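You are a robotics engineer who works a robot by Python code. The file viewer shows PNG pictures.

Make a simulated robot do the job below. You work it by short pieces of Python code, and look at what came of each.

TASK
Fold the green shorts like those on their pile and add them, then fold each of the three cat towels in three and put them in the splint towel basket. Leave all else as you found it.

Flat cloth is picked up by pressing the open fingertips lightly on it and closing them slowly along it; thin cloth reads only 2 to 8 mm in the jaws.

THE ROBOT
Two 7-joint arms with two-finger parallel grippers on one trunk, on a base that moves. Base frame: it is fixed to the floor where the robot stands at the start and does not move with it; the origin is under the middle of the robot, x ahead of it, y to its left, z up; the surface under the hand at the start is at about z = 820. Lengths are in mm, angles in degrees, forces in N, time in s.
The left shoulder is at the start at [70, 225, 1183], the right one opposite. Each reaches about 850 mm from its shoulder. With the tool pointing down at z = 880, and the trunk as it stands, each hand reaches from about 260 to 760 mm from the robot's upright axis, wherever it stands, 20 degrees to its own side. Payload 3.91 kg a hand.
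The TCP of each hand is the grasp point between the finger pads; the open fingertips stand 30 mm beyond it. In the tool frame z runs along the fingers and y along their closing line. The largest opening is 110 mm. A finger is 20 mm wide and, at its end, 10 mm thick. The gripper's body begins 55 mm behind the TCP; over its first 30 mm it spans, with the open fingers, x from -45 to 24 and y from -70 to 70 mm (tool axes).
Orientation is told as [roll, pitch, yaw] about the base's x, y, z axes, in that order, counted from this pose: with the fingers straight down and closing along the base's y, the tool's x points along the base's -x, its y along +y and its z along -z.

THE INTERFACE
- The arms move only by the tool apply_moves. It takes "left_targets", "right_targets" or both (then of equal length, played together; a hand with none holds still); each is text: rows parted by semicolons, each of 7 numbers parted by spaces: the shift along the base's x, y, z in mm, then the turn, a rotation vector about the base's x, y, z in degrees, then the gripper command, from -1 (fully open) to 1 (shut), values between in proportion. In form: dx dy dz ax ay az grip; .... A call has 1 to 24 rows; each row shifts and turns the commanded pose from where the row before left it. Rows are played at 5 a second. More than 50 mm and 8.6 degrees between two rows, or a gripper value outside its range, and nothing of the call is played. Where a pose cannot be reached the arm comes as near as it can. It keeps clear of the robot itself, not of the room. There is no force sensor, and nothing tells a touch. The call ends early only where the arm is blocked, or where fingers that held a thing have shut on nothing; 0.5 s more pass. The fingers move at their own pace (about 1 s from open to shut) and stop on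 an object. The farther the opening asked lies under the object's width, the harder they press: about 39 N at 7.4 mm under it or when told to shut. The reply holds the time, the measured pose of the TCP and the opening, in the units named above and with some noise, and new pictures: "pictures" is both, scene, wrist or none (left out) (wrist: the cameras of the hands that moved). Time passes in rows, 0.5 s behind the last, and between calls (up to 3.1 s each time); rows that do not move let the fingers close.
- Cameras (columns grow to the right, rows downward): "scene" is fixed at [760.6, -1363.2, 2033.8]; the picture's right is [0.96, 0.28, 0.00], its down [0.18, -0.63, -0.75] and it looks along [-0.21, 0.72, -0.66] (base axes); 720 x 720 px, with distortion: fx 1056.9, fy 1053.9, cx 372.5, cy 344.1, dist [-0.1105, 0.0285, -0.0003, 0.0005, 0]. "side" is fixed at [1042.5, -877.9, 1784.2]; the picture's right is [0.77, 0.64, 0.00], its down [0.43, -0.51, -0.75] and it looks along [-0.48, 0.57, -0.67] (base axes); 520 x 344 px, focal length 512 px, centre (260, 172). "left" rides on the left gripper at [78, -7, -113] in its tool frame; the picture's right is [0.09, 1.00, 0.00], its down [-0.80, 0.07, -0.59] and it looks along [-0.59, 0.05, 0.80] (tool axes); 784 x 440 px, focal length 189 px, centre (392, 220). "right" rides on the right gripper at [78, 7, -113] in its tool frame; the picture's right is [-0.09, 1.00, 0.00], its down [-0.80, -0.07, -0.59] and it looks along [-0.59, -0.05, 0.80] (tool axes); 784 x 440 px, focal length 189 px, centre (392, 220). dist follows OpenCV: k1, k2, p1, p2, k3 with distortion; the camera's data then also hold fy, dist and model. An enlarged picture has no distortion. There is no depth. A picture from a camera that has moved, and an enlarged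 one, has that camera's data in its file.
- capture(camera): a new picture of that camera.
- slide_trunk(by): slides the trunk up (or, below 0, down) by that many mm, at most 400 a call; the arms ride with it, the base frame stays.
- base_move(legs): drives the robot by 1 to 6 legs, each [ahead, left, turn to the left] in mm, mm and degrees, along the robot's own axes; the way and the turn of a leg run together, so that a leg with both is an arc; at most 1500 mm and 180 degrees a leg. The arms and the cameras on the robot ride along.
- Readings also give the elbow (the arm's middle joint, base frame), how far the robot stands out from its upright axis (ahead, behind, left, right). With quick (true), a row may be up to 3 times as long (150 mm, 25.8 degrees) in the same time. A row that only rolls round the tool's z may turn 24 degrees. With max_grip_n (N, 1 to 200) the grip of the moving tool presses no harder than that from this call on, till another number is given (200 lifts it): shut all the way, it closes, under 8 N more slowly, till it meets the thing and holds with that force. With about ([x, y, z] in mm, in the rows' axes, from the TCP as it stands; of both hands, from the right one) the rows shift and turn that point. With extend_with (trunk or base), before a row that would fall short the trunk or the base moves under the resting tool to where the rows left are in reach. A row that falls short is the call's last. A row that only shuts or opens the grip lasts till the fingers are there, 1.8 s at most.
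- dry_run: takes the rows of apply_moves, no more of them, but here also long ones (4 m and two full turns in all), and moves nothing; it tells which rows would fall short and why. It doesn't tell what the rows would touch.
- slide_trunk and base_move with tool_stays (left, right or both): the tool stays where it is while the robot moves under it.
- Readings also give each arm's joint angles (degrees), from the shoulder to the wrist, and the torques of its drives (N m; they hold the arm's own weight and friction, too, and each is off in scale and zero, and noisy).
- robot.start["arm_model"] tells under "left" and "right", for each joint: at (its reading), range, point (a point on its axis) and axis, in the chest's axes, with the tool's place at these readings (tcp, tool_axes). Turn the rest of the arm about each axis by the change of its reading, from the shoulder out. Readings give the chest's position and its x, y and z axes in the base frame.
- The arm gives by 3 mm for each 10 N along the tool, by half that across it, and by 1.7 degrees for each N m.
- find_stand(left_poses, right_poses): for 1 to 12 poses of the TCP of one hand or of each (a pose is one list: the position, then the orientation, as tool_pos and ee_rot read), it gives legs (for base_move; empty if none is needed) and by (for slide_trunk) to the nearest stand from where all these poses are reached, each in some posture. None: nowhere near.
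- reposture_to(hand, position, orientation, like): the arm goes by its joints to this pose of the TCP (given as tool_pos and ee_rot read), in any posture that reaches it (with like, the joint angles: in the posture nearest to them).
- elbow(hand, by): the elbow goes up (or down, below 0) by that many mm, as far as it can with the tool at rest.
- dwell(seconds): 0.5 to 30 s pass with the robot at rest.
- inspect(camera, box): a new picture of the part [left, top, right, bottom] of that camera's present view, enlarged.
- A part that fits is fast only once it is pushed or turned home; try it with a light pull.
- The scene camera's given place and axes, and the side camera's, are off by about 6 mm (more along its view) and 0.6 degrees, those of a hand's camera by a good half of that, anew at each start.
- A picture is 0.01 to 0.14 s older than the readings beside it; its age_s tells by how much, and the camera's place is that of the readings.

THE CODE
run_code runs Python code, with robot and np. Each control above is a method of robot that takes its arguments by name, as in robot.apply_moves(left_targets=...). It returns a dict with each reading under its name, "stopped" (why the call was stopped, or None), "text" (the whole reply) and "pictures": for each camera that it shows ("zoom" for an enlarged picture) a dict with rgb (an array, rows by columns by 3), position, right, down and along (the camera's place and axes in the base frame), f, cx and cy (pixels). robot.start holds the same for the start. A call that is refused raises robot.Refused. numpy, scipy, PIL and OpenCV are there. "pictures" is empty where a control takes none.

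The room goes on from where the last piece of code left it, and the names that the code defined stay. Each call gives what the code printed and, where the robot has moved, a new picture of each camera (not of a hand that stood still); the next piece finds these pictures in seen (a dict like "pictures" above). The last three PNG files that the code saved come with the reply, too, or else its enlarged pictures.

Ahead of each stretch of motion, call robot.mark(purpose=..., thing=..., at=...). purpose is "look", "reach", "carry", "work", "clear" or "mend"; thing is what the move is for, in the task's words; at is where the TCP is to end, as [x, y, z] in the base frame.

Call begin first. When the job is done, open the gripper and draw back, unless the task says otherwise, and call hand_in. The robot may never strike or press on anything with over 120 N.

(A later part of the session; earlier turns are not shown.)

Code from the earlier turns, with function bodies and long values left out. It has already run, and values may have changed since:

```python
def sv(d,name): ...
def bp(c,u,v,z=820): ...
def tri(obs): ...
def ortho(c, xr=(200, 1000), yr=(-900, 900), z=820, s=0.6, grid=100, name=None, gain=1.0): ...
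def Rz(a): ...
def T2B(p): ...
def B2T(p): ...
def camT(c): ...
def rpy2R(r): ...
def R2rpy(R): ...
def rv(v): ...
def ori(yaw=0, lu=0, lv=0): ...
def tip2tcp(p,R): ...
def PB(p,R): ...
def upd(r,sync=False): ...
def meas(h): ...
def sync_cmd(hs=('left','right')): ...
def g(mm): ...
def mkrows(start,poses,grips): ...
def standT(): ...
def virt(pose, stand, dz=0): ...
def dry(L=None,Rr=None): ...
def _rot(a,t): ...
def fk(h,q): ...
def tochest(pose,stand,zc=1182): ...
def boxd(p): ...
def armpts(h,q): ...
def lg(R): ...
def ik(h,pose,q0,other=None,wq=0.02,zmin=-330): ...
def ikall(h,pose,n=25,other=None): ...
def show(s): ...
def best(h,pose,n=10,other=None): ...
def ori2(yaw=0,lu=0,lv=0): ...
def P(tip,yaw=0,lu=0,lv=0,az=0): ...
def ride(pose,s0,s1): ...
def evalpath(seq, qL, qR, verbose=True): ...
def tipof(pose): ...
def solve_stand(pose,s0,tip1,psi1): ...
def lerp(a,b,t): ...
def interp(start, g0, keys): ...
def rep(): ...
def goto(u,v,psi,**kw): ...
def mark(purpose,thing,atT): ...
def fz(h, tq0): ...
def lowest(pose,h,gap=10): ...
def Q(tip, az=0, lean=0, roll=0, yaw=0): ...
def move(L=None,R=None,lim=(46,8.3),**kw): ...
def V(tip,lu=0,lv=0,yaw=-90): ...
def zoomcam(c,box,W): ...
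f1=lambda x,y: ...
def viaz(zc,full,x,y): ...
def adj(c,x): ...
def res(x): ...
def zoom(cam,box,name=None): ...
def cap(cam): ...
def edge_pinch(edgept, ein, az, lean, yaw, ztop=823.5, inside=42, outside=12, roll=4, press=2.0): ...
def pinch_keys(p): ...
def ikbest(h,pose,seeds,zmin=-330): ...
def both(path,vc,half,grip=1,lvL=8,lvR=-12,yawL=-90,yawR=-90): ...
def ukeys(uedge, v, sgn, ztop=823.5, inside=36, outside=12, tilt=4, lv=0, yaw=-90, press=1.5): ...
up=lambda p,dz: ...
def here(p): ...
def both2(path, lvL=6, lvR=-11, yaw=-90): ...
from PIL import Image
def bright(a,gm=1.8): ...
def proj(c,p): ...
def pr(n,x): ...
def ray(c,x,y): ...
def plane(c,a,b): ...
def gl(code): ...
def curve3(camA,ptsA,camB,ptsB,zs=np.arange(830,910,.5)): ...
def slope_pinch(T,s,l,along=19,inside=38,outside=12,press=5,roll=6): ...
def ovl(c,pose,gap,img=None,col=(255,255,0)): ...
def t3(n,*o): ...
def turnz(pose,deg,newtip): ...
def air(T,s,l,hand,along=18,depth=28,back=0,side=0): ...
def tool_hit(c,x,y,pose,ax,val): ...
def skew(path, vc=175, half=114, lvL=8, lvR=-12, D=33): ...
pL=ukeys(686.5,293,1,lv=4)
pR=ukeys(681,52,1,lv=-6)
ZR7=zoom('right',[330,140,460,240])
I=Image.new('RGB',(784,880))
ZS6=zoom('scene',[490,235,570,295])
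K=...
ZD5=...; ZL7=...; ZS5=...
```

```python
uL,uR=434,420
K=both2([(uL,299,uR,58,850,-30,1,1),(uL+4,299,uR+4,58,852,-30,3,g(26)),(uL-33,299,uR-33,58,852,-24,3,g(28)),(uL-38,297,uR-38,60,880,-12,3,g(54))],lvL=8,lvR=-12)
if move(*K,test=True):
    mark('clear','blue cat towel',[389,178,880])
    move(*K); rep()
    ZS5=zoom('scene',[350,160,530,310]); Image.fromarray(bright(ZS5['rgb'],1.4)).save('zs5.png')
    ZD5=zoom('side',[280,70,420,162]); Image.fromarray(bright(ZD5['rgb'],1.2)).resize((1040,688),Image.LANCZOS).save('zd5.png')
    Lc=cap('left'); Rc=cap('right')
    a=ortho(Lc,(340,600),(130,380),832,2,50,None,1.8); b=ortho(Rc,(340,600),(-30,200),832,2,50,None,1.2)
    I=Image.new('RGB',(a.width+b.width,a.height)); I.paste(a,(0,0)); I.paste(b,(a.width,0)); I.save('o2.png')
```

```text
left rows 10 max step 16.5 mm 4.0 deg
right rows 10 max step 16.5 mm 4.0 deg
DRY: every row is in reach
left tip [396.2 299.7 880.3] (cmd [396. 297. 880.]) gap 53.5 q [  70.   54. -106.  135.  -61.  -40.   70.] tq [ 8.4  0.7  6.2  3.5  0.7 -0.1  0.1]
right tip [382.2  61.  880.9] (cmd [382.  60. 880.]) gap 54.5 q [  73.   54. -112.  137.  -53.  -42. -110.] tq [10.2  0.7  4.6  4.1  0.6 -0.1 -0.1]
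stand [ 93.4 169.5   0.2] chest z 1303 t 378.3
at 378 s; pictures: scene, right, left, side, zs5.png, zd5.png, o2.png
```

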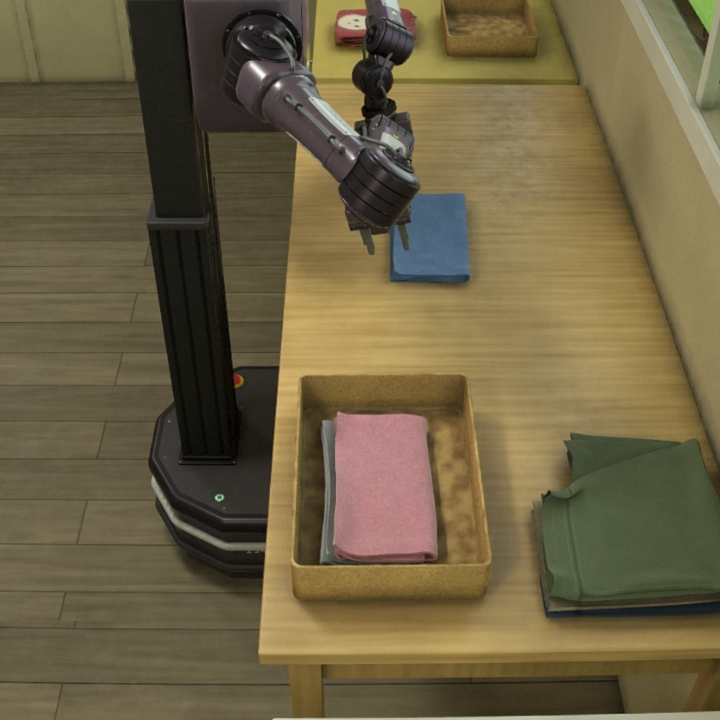

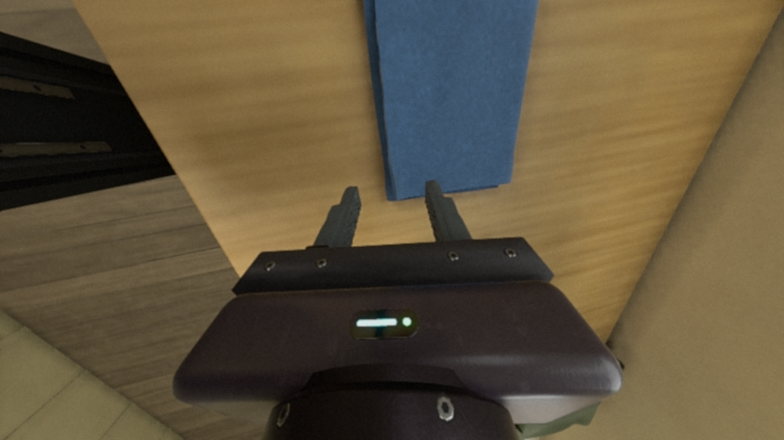

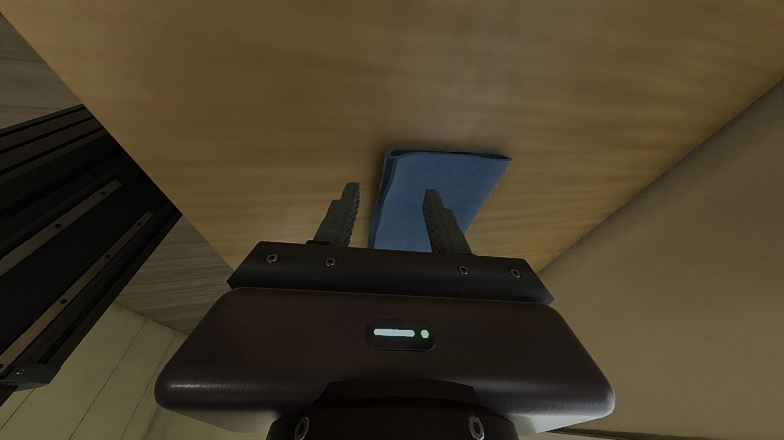

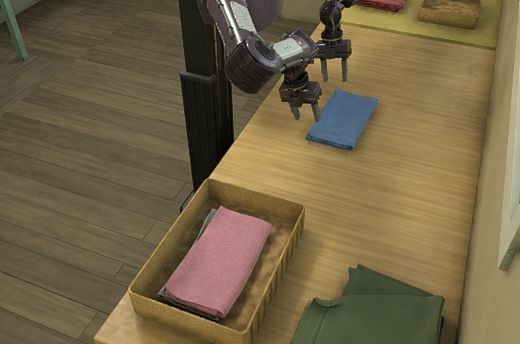

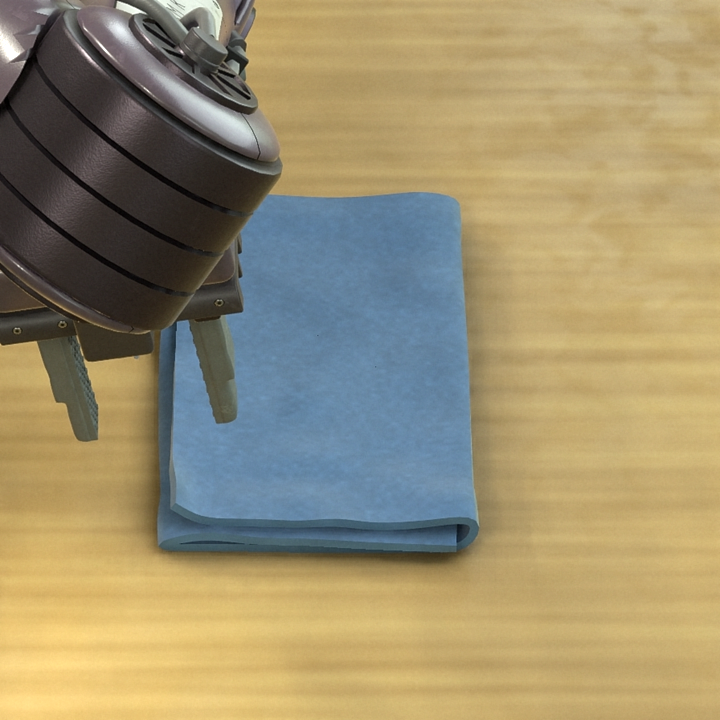

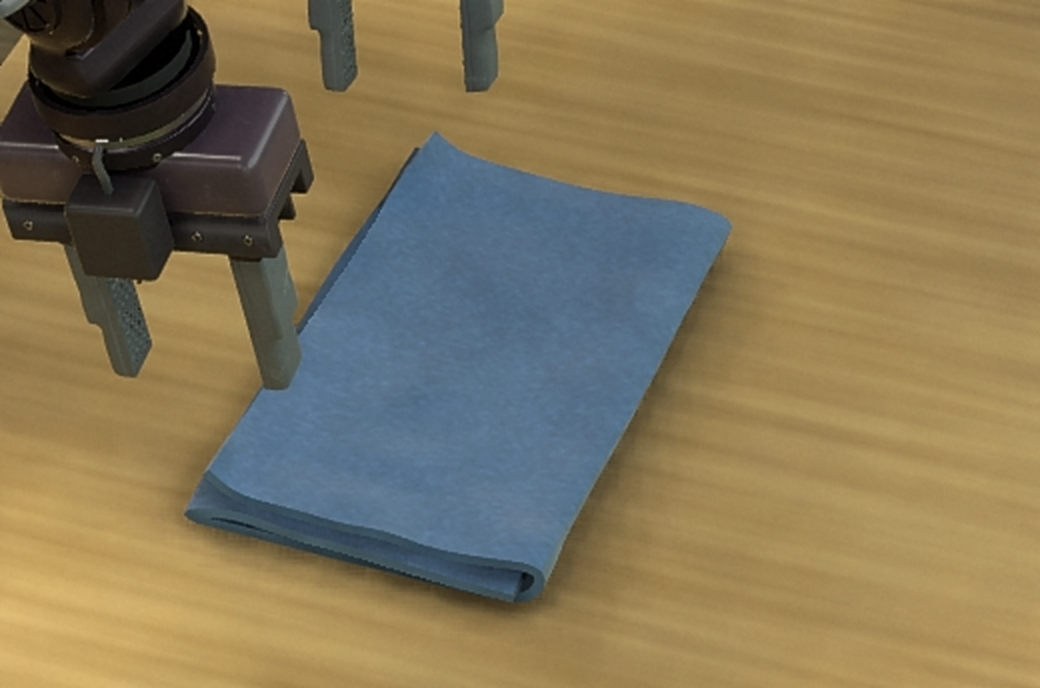

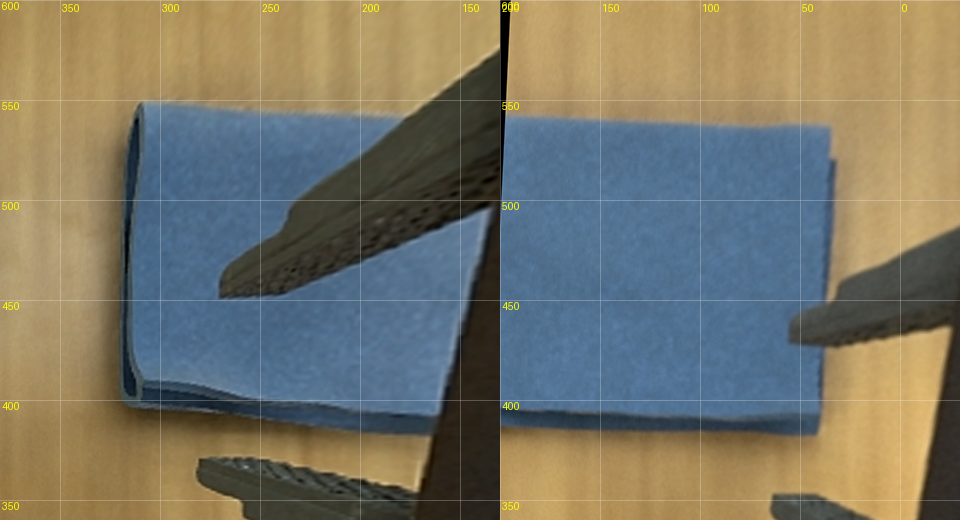

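```python
pL=ukeys(396,292,-1,ztop=829.5,inside=42,outside=12,tilt=8,lv=5); pR=ukeys(383.5,64,-1,ztop=829.5,inside=42,outside=12,tilt=8,lv=-8)
mark('reach','blue cat towel',[425,178,829])
move([(pL['low'],g(54),3)]+pinch_keys(pL),[(pR['low'],g(54),3)]+pinch_keys(pR)); rep()
ZL7=zoom('left',[330,140,460,240]); ZR7=zoom('right',[330,140,460,240])
I=Image.new('RGB',(784,880)); I.paste(Image.fromarray(bright(ZL7['rgb'],2)),(0,0)); I.paste(Image.fromarray(bright(ZR7['rgb'],1.3)),(0,440)); I.save('w.png')
ZD5=zoom('side',[280,70,420,162]); Image.fromarray(bright(ZD5['rgb'],1.2)).resize((1040,688),Image.LANCZOS).save('zd5.png')
```

```text
left tip [433.5 294.8 830.3] (cmd [434.  292.  828.3]) gap 7.0 q [  68.   46. -106.  119.  -59.  -34.   65.] tq [10.   1.2  5.7  1.6  0.5 -0.2  0.2]
right tip [420.1  66.  831.5] (cmd [421.5  64.  828.8]) gap 8.5 q [  71.   45. -111.  122.  -54.  -34. -113.] tq [11.5  2.4  4.4  1.9 -0.1 -0.2 -0.1]
stand [ 93.4 169.5   0.2] chest z 1303 t 381.1
at 381 s; pictures: scene, right, left, side, w.png, zd5.png
```

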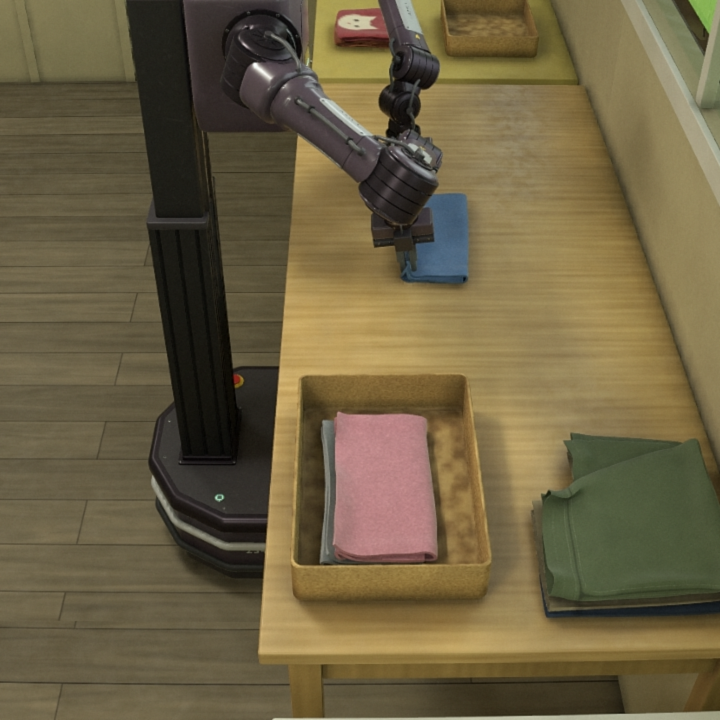

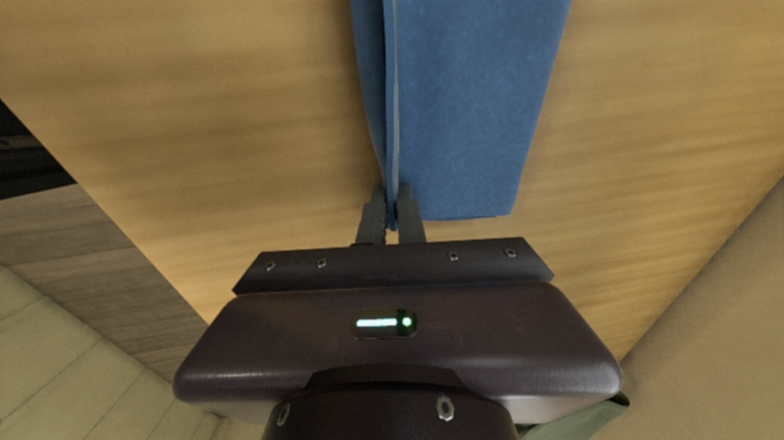

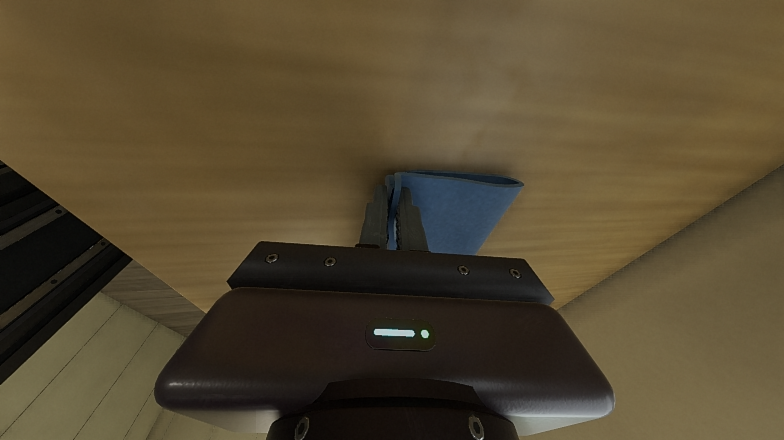

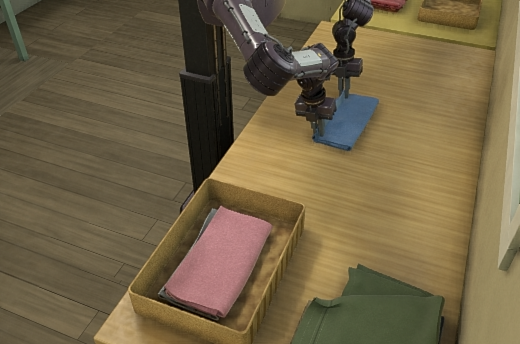

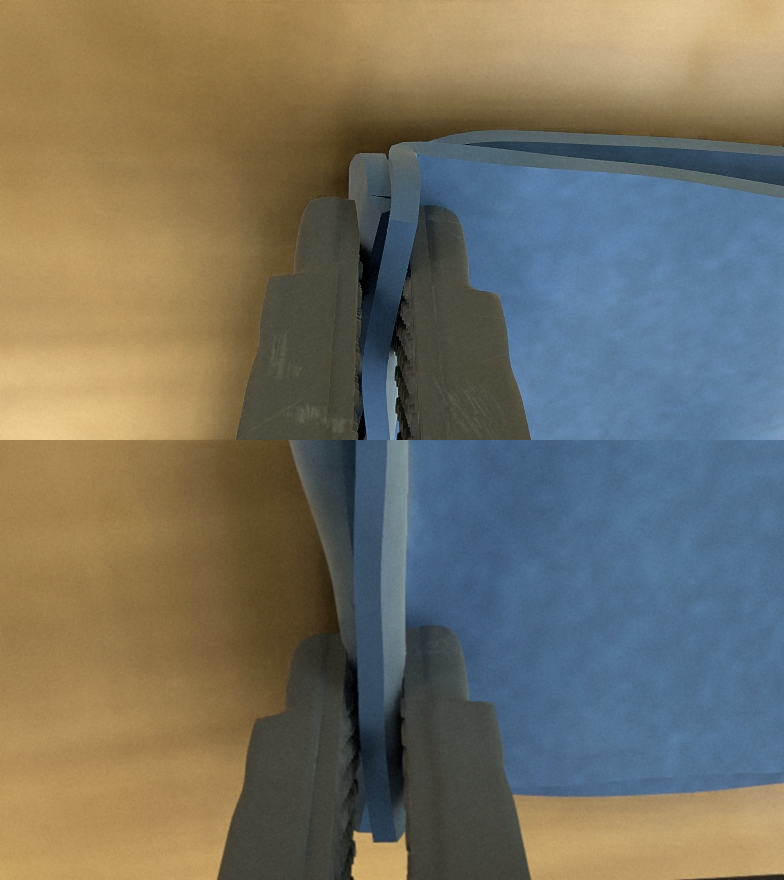

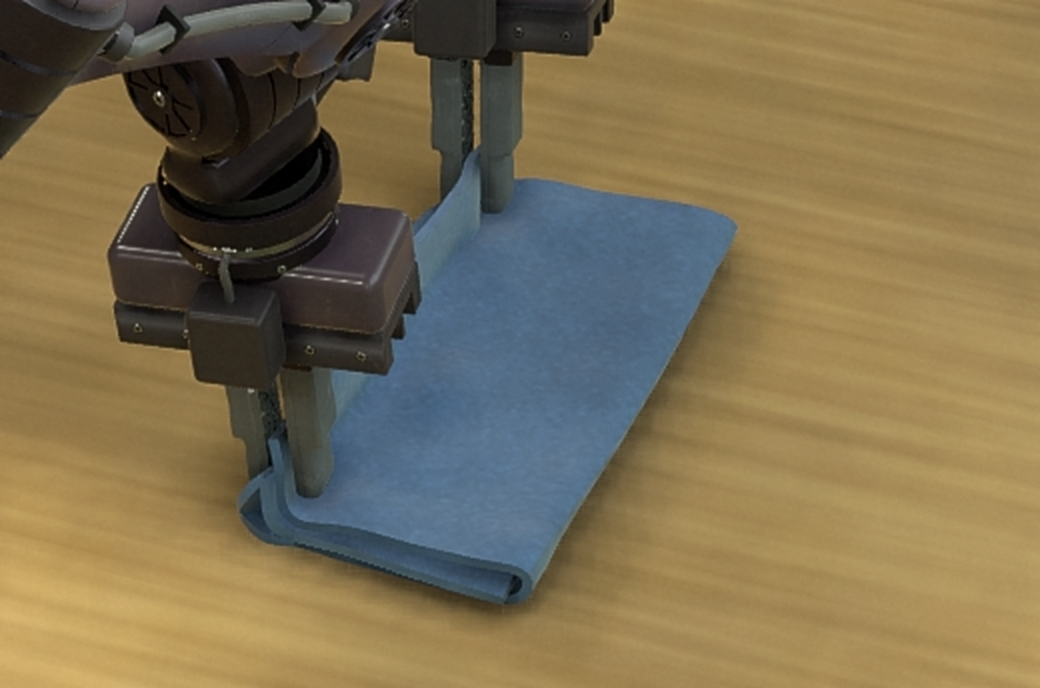

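```python
K=both2([(458,292,447,64,885,-6,3,1),(520,291,514,63,965,-5,3,1),(590,289,590,61,1048,-5,4,1)],lvL=5,lvR=-8)
if move(*K,test=True):
    mark('carry','blue cat towel',[324,-489,869])
    move(*K); rep()
    ZS5=zoom('scene',[420,90,580,250]); Image.fromarray(bright(ZS5['rgb'],1.4)).save('zs5.png')
    ZD5=zoom('side',[330,20,480,120]); Image.fromarray(bright(ZD5['rgb'],1.2)).resize((1040,688),Image.LANCZOS).save('zd5.png')
    ZB5=zoom('scene',[280,365,500,610]); Image.fromarray(bright(ZB5['rgb'],1.2)).save('zb5.png')
```

```text
left rows 10 max step 36.7 mm 0.7 deg
right rows 10 max step 37.9 mm 0.7 deg
DRY: every row is in reach
left tip [ 590.4  291.1 1048.3] (cmd [ 590.  289. 1048.]) gap 7.0 q [ 112.   35. -111.  104.  -71.   12.   69.] tq [14.7 -0.2  8.9 -2.7  0.3 -0.1  0.1]
right tip [ 589.6   61.8 1048.9] (cmd [ 590.   61. 1048.]) gap 7.8 q [ 110.   38. -108.  106.  -71.   12. -110.] tq [16.8 -0.2  7.5 -1.9  0.4 -0.   0. ]
stand [ 93.4 169.5   0.2] chest z 1303 t 383.9
at 385 s; pictures: scene, right, left, side, zs5.png, zd5.png, zb5.png
```

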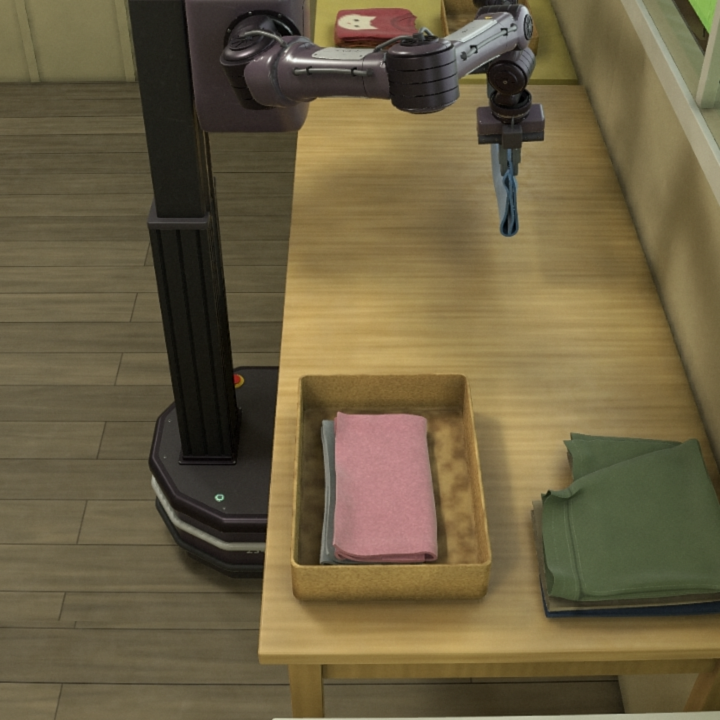

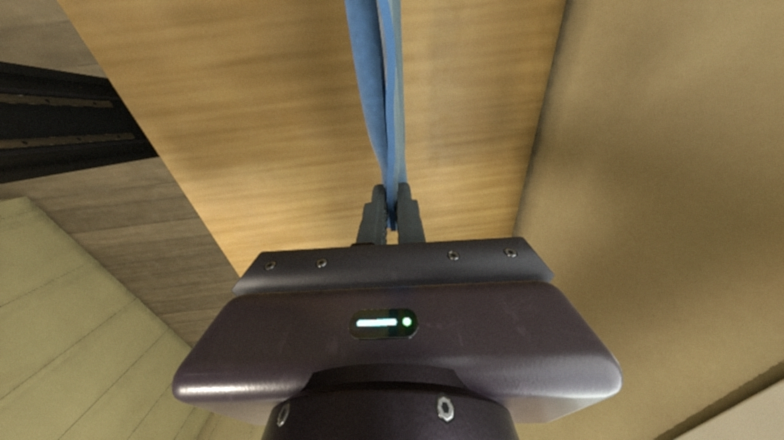

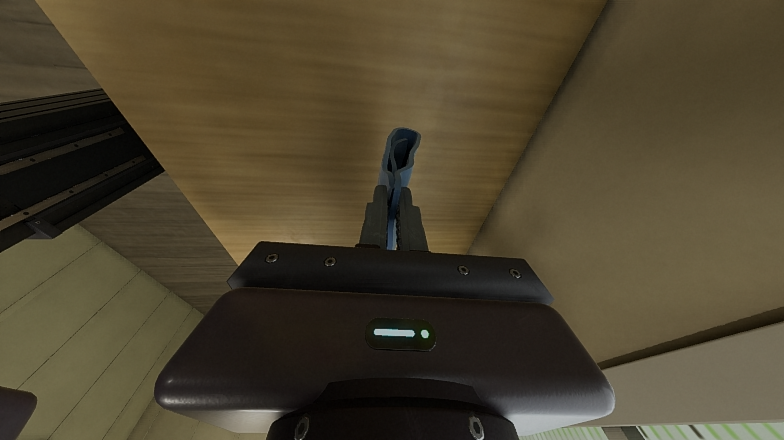

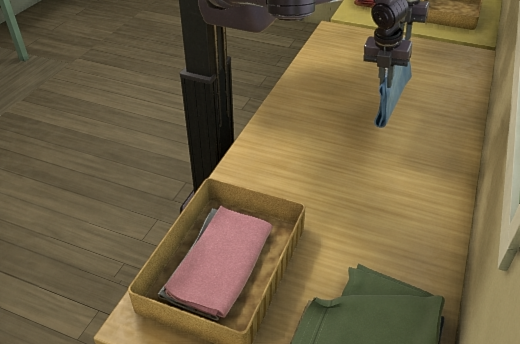

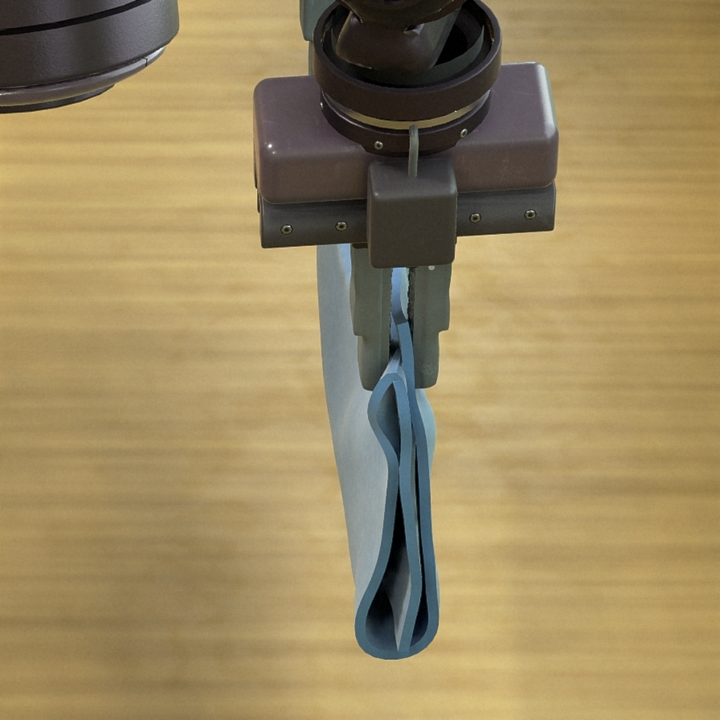

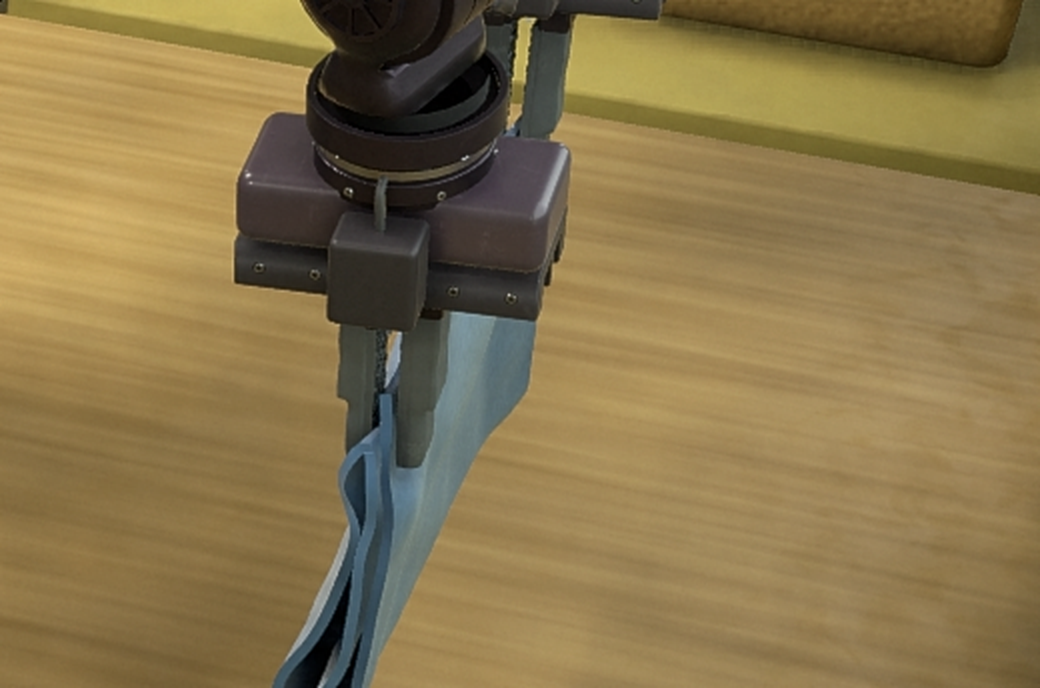

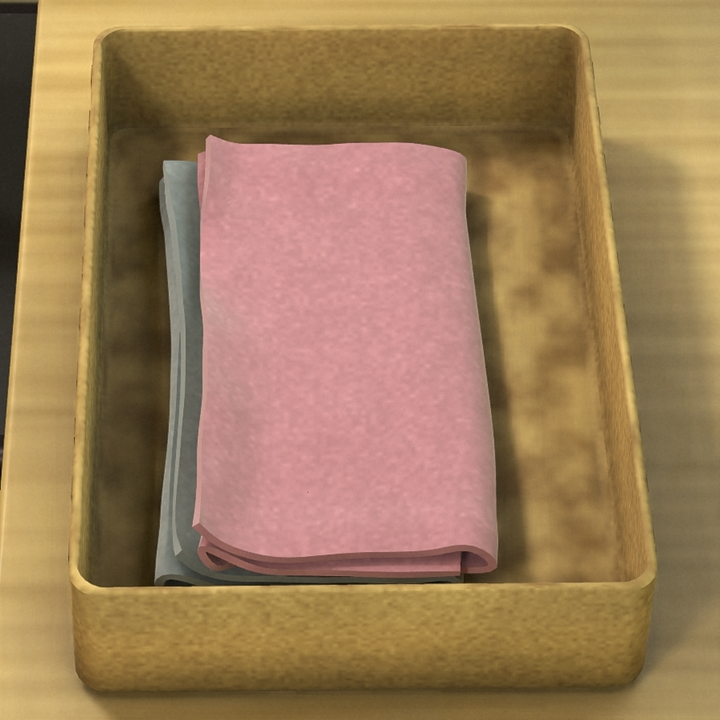

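```python
print(t3('bottom',(ZS5,397,658),(cap('side'),380,127)))
goto(-42,-494,0); rep()
ZB5=zoom('scene',[280,320,540,610]); Image.fromarray(bright(ZB5['rgb'],1.2)).save('zb5.png')
Lc=cap('left'); Rc=cap('right')
a=ortho(Lc,(220,520),(-480,-280),853,2,50,None,1.8); b=ortho(Rc,(220,520),(-700,-480),853,2,50,None,1.2)
I=Image.new('RGB',(a.width+b.width,a.height)); I.paste(a,(0,0)); I.paste(b,(a.width,0)); I.save('o2.png')
```

```text
bottom [598.9  36.9 926.8] [0.7, 0.7]
[598.8514413   36.90762654 926.84384101]
left tip [ 460.9 -370.7 1047.6] (cmd [ 460.9 -370.7 1047.6]) gap 7.0 q [ 112.   35. -111.  105.  -71.   12.   69.] tq [16.  -1.1  8.5 -2.6  0.2 -0.1  0.2]
right tip [ 459.5 -600.4 1048.6] (cmd [ 459.5 -600.4 1048.6]) gap 7.8 q [ 110.   38. -108.  106.  -71.   12. -110.] tq [17.5 -0.2  7.5 -1.9  0.2  0.   0.1]
stand [ -32.4 -491.8    0. ] chest z 1303 t 389.8
at 390 s; pictures: scene, right, left, side, zb5.png, o2.png
```

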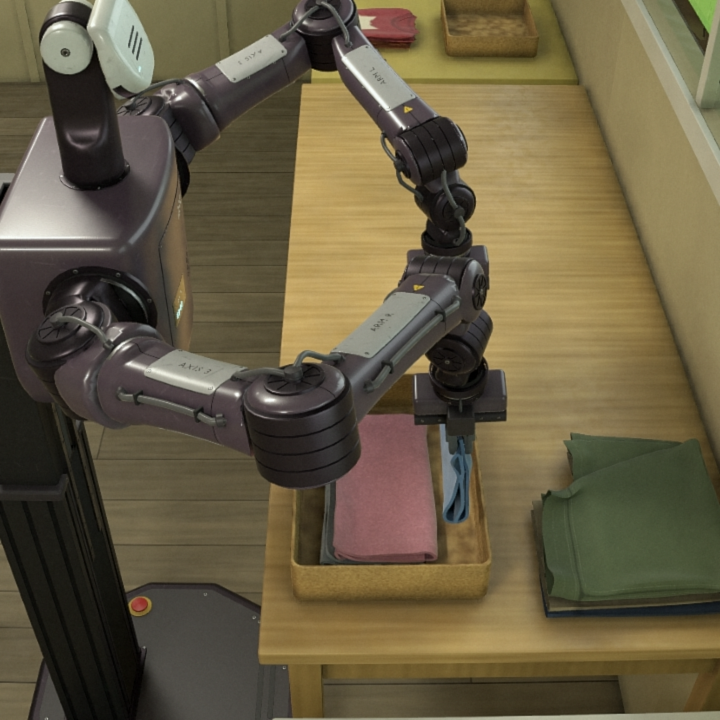

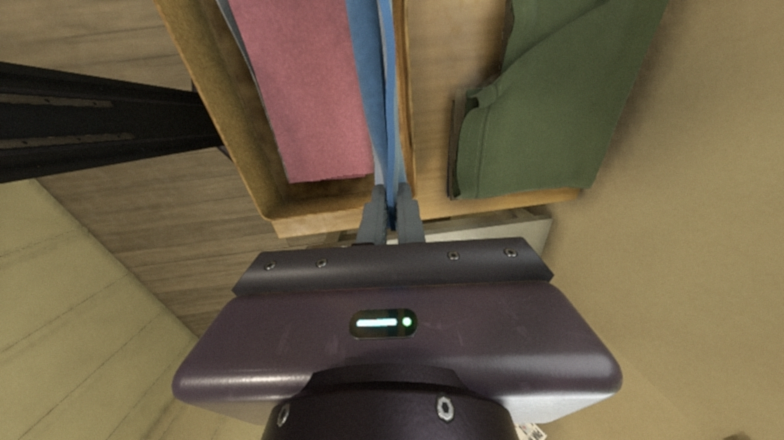

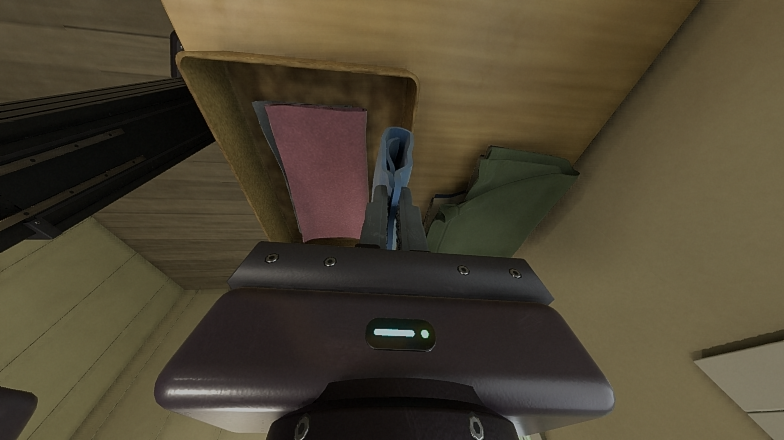

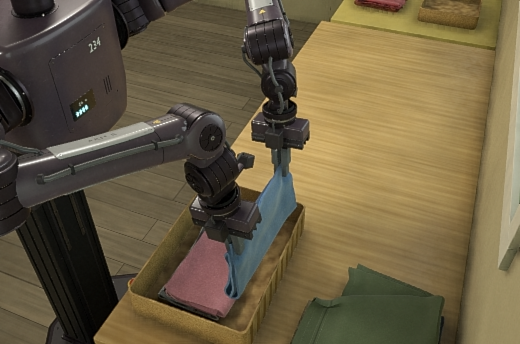

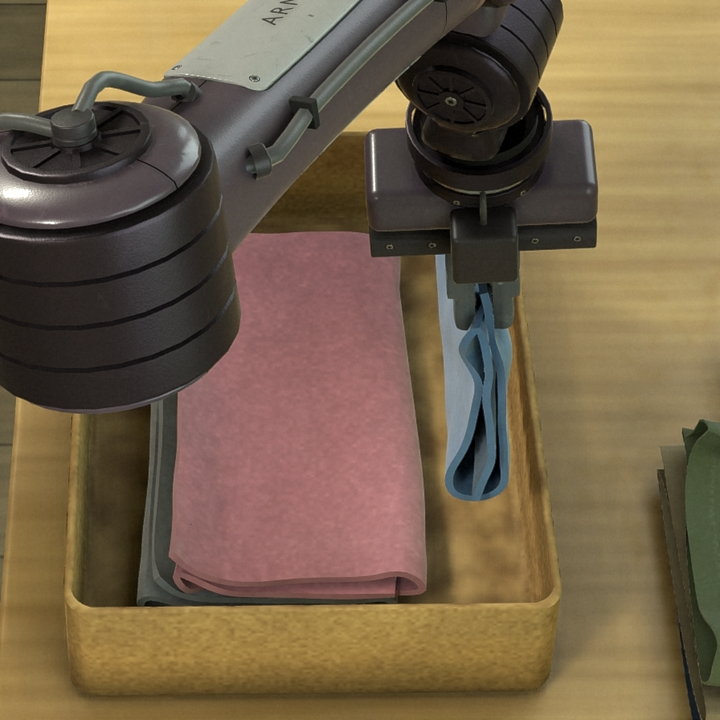

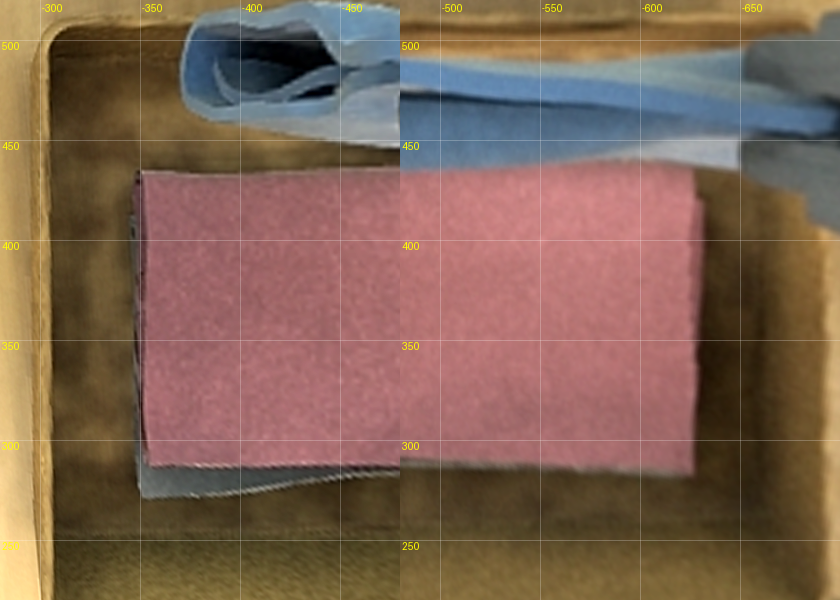

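```python
K=both([(428,1008,-8,3),(416,982,-9,2),(378,962,-11,2),(342,922,-11,3),(322,886,-9,2),(317,870,-7,2)],-490.5,114,lvL=3,lvR=-5)
print(lowest(K[0][-1][0],'left'),lowest(K[1][-1][0],'right'))
if move(*K,test=True):
    move(*K); rep()
    ZB5=zoom('scene',[280,400,500,610]); Image.fromarray(bright(ZB5['rgb'],1.3)).save('zb5.png')
    ZD5=zoom('side',[120,170,320,344]); Image.fromarray(bright(ZD5['rgb'],1.2)).resize((1040,688),Image.LANCZOS).save('zd5.png')
    ZL7=zoom('left',[320,110,560,245]); Image.fromarray(bright(ZL7['rgb'],2.2)).save('zl5.png')
```

```text
{'body': np.float64(944.0), 'tips': np.float64(868.0), 'cam': np.float64(984.0), 'wrist': np.float64(1030.0), 'umax': np.float64(376.0)} {'body': np.float64(942.0), 'tips': np.float64(867.0), 'cam': np.float64(995.0), 'wrist': np.float64(1028.0), 'umax': np.float64(376.0)}
left rows 14 max step 23.2 mm 1.2 deg
right rows 14 max step 23.2 mm 1.5 deg
DRY: every row is in reach
left tip [ 316.9 -377.   870.5] (cmd [ 317.  -376.5  870. ]) gap 7.0 q [  92.   35. -123.  122.  -57.  -22.   82.] tq [13.   0.2  6.6  1.3  0.1 -0.1  0.2]
right tip [ 317.2 -604.6  870.9] (cmd [ 317.  -604.5  870. ]) gap 7.5 q [  90.   38. -122.  123.  -56.  -23. -101.] tq [13.   0.5  4.4  2.  -0.1  0.1 -0. ]
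stand [ -32.5 -492.     0. ] chest z 1302 t 393.4
at 394 s; pictures: scene, right, left, side, zb5.png, zd5.png, zl5.png
```

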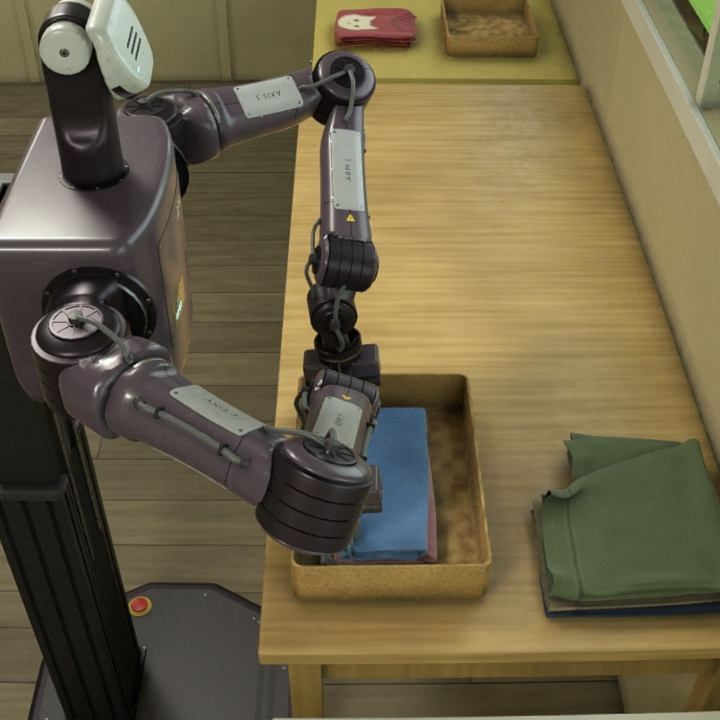

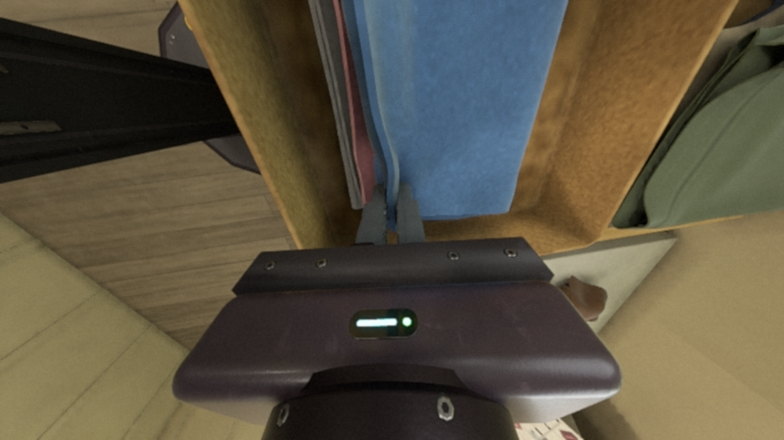

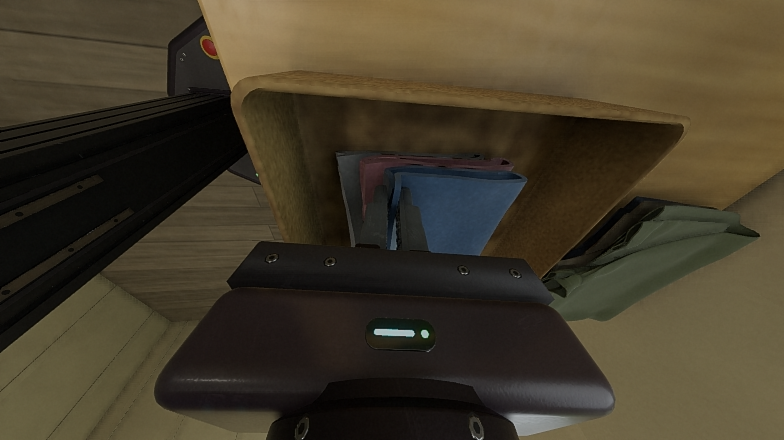

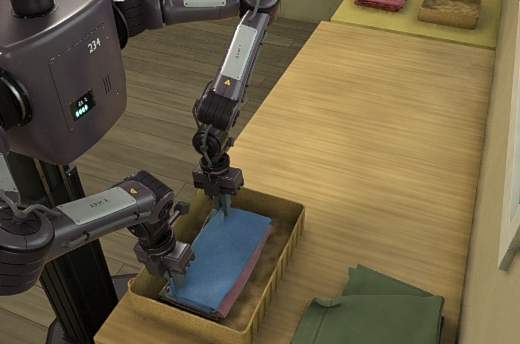

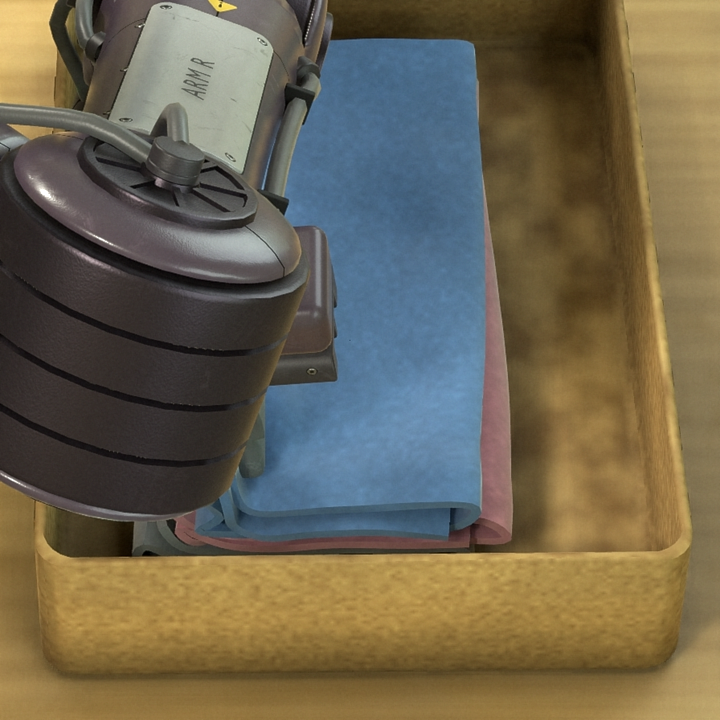

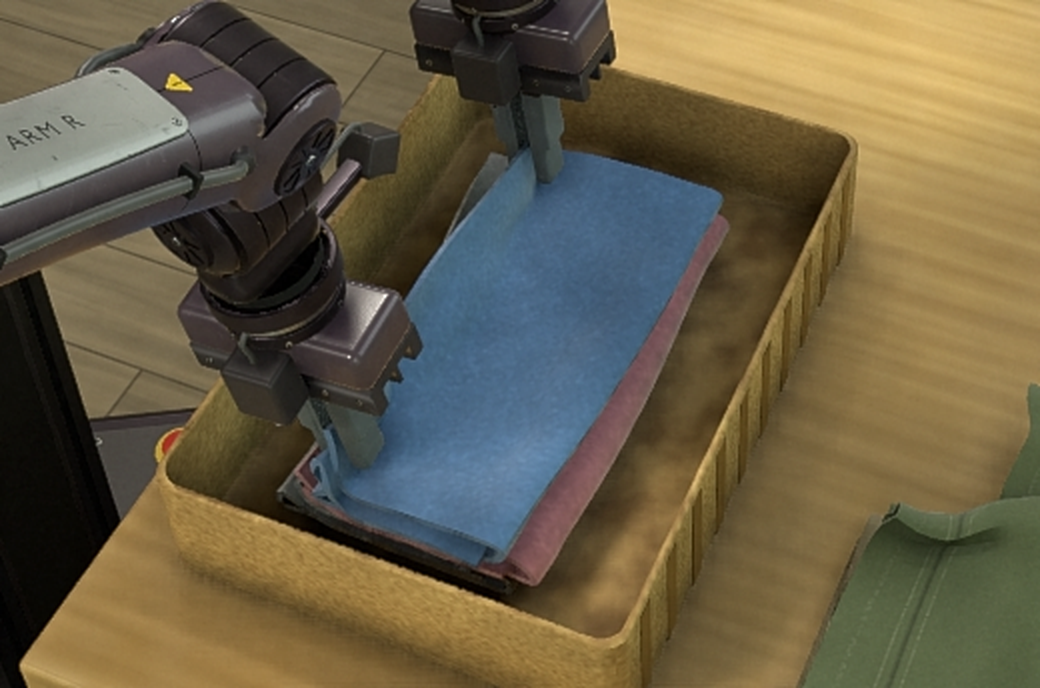

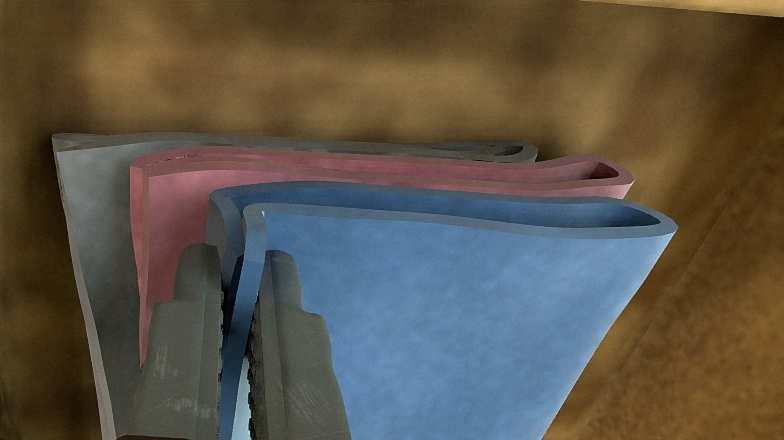

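```python
K=both([(300,872,-7,3,g(42)),(287,881,-6,2,g(42)),(302,945,-5,3,g(50)),(400,1060,-5,5,g(70))],-490.5,114,lvL=3,lvR=-5)
K[0][-1]=(P([380,-290,1070],-90,-5,8),g(80),5); K[1][-1]=(P([380,-690,1070],-90,-5,-10),g(80),5)
if move(*K,test=True):
    mark('clear','blue cat towel',[380,-490,1070])
    move(*K); rep()
    ZD5=zoom('side',[120,170,320,344]); Image.fromarray(bright(ZD5['rgb'],1.2)).resize((1040,688),Image.LANCZOS).save('zd5.png')
    ZL7=zoom('left',[280,120,520,260]); Image.fromarray(bright(ZL7['rgb'],2.2)).save('zl5.png')
    ZR7=zoom('right',[220,0,520,170]); Image.fromarray(bright(ZR7['rgb'],1.3)).save('zr5.png')
```

```text
left rows 13 max step 43.9 mm 1.0 deg
right rows 13 max step 43.7 mm 1.0 deg
DRY: every row is in reach
left tip [ 380.7 -290.6 1070.3] (cmd [ 380. -290. 1070.]) gap 80.0 q [ 122.   59. -115.  125.  -74.   14.   66.] tq [11.3 -4.1  7.9 -2.3  0.4 -0.1  0.2]
right tip [ 380.4 -690.9 1070. ] (cmd [ 380. -690. 1070.]) gap 79.8 q [ 119.   62. -111.  126.  -75.   14. -116.] tq [11.9 -4.3  7.  -1.5  0.5 -0.   0. ]
stand [ -32.5 -492.     0. ] chest z 1303 t 396.7
at 397 s; pictures: scene, right, left, side, zd5.png, zl5.png, zr5.png
```

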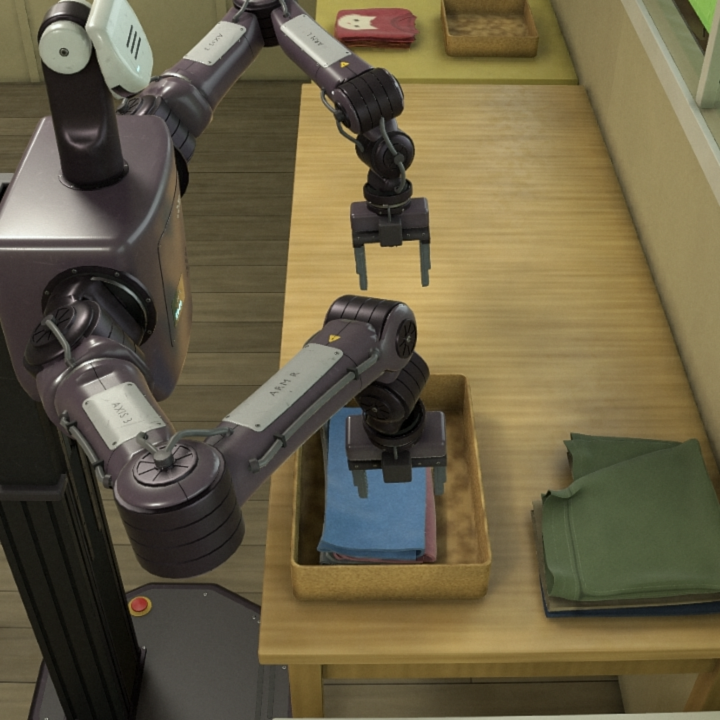

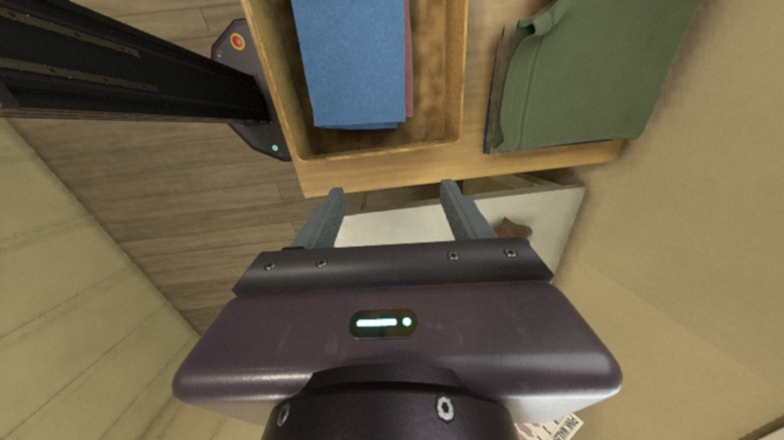

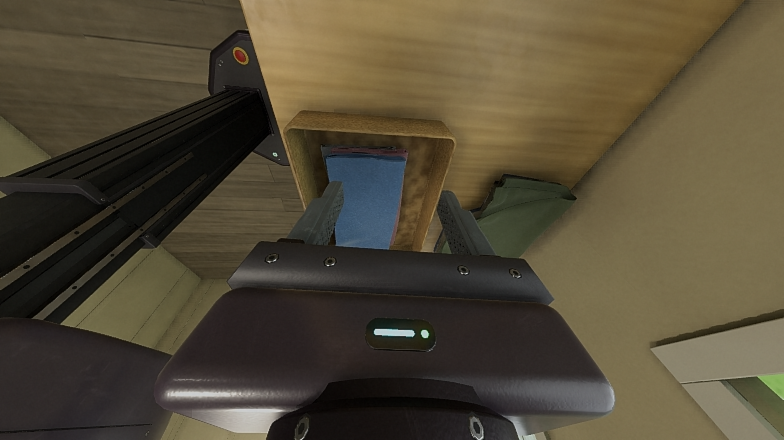

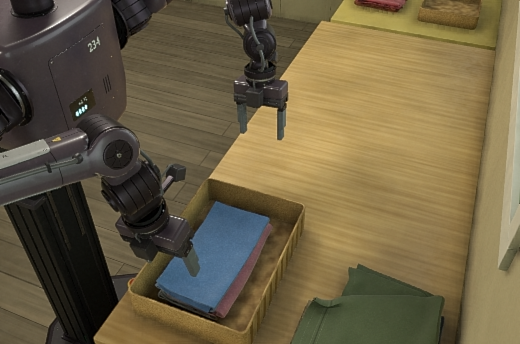

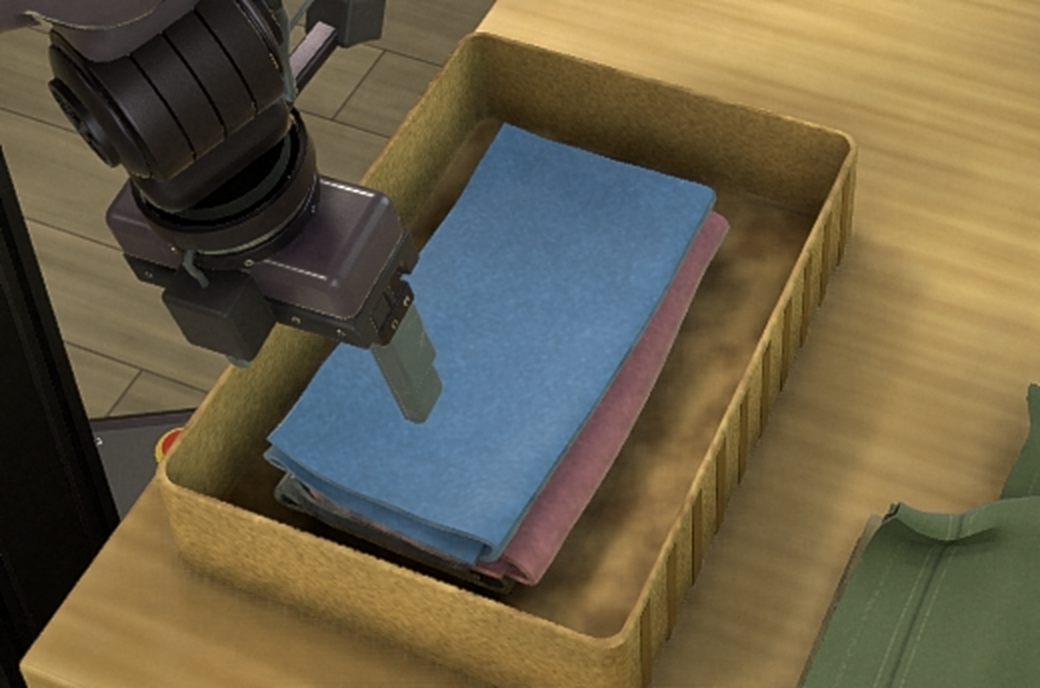

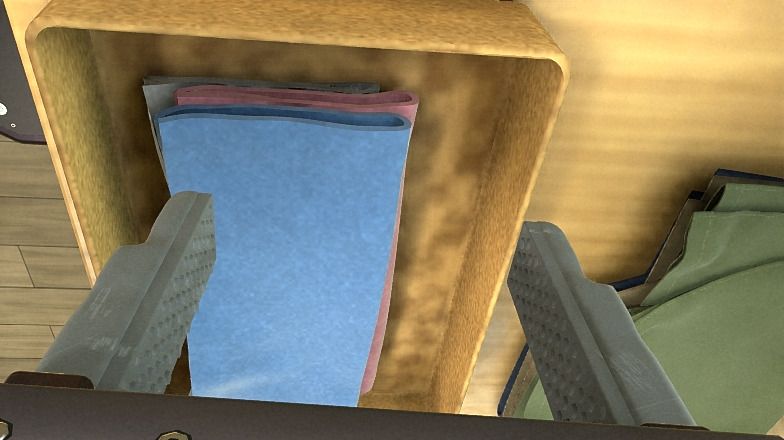

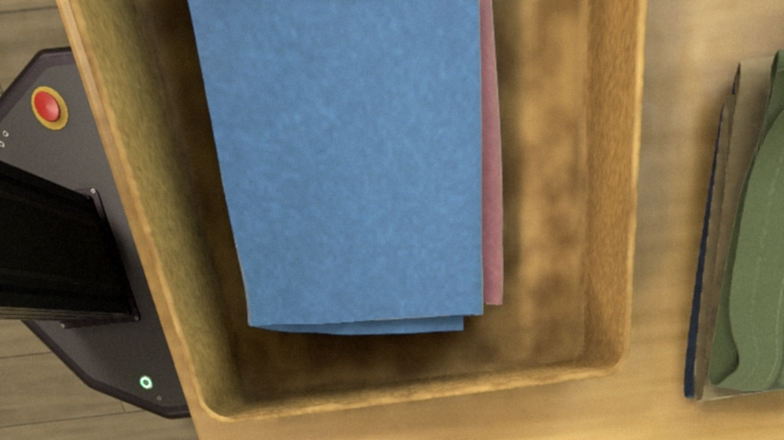

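```python
Zp=zoom('scene',[520,420,720,630]); Image.fromarray(bright(Zp['rgb'],1.4)).save('zp.png')
Zq=zoom('side',[290,250,460,344]); Image.fromarray(bright(Zq['rgb'],1.4)).resize((1040,688),Image.LANCZOS).save('zq.png')
I=Image.new('RGB',(1440,720)); I.paste(Image.fromarray(robot.start['pictures']['scene']['rgb']),(0,0)); I.paste(Image.fromarray(cap('scene')['rgb']),(720,0)); I.save('cmp.png')
```

```text
at 397 s; pictures: zp.png, zq.png, cmp.png
```

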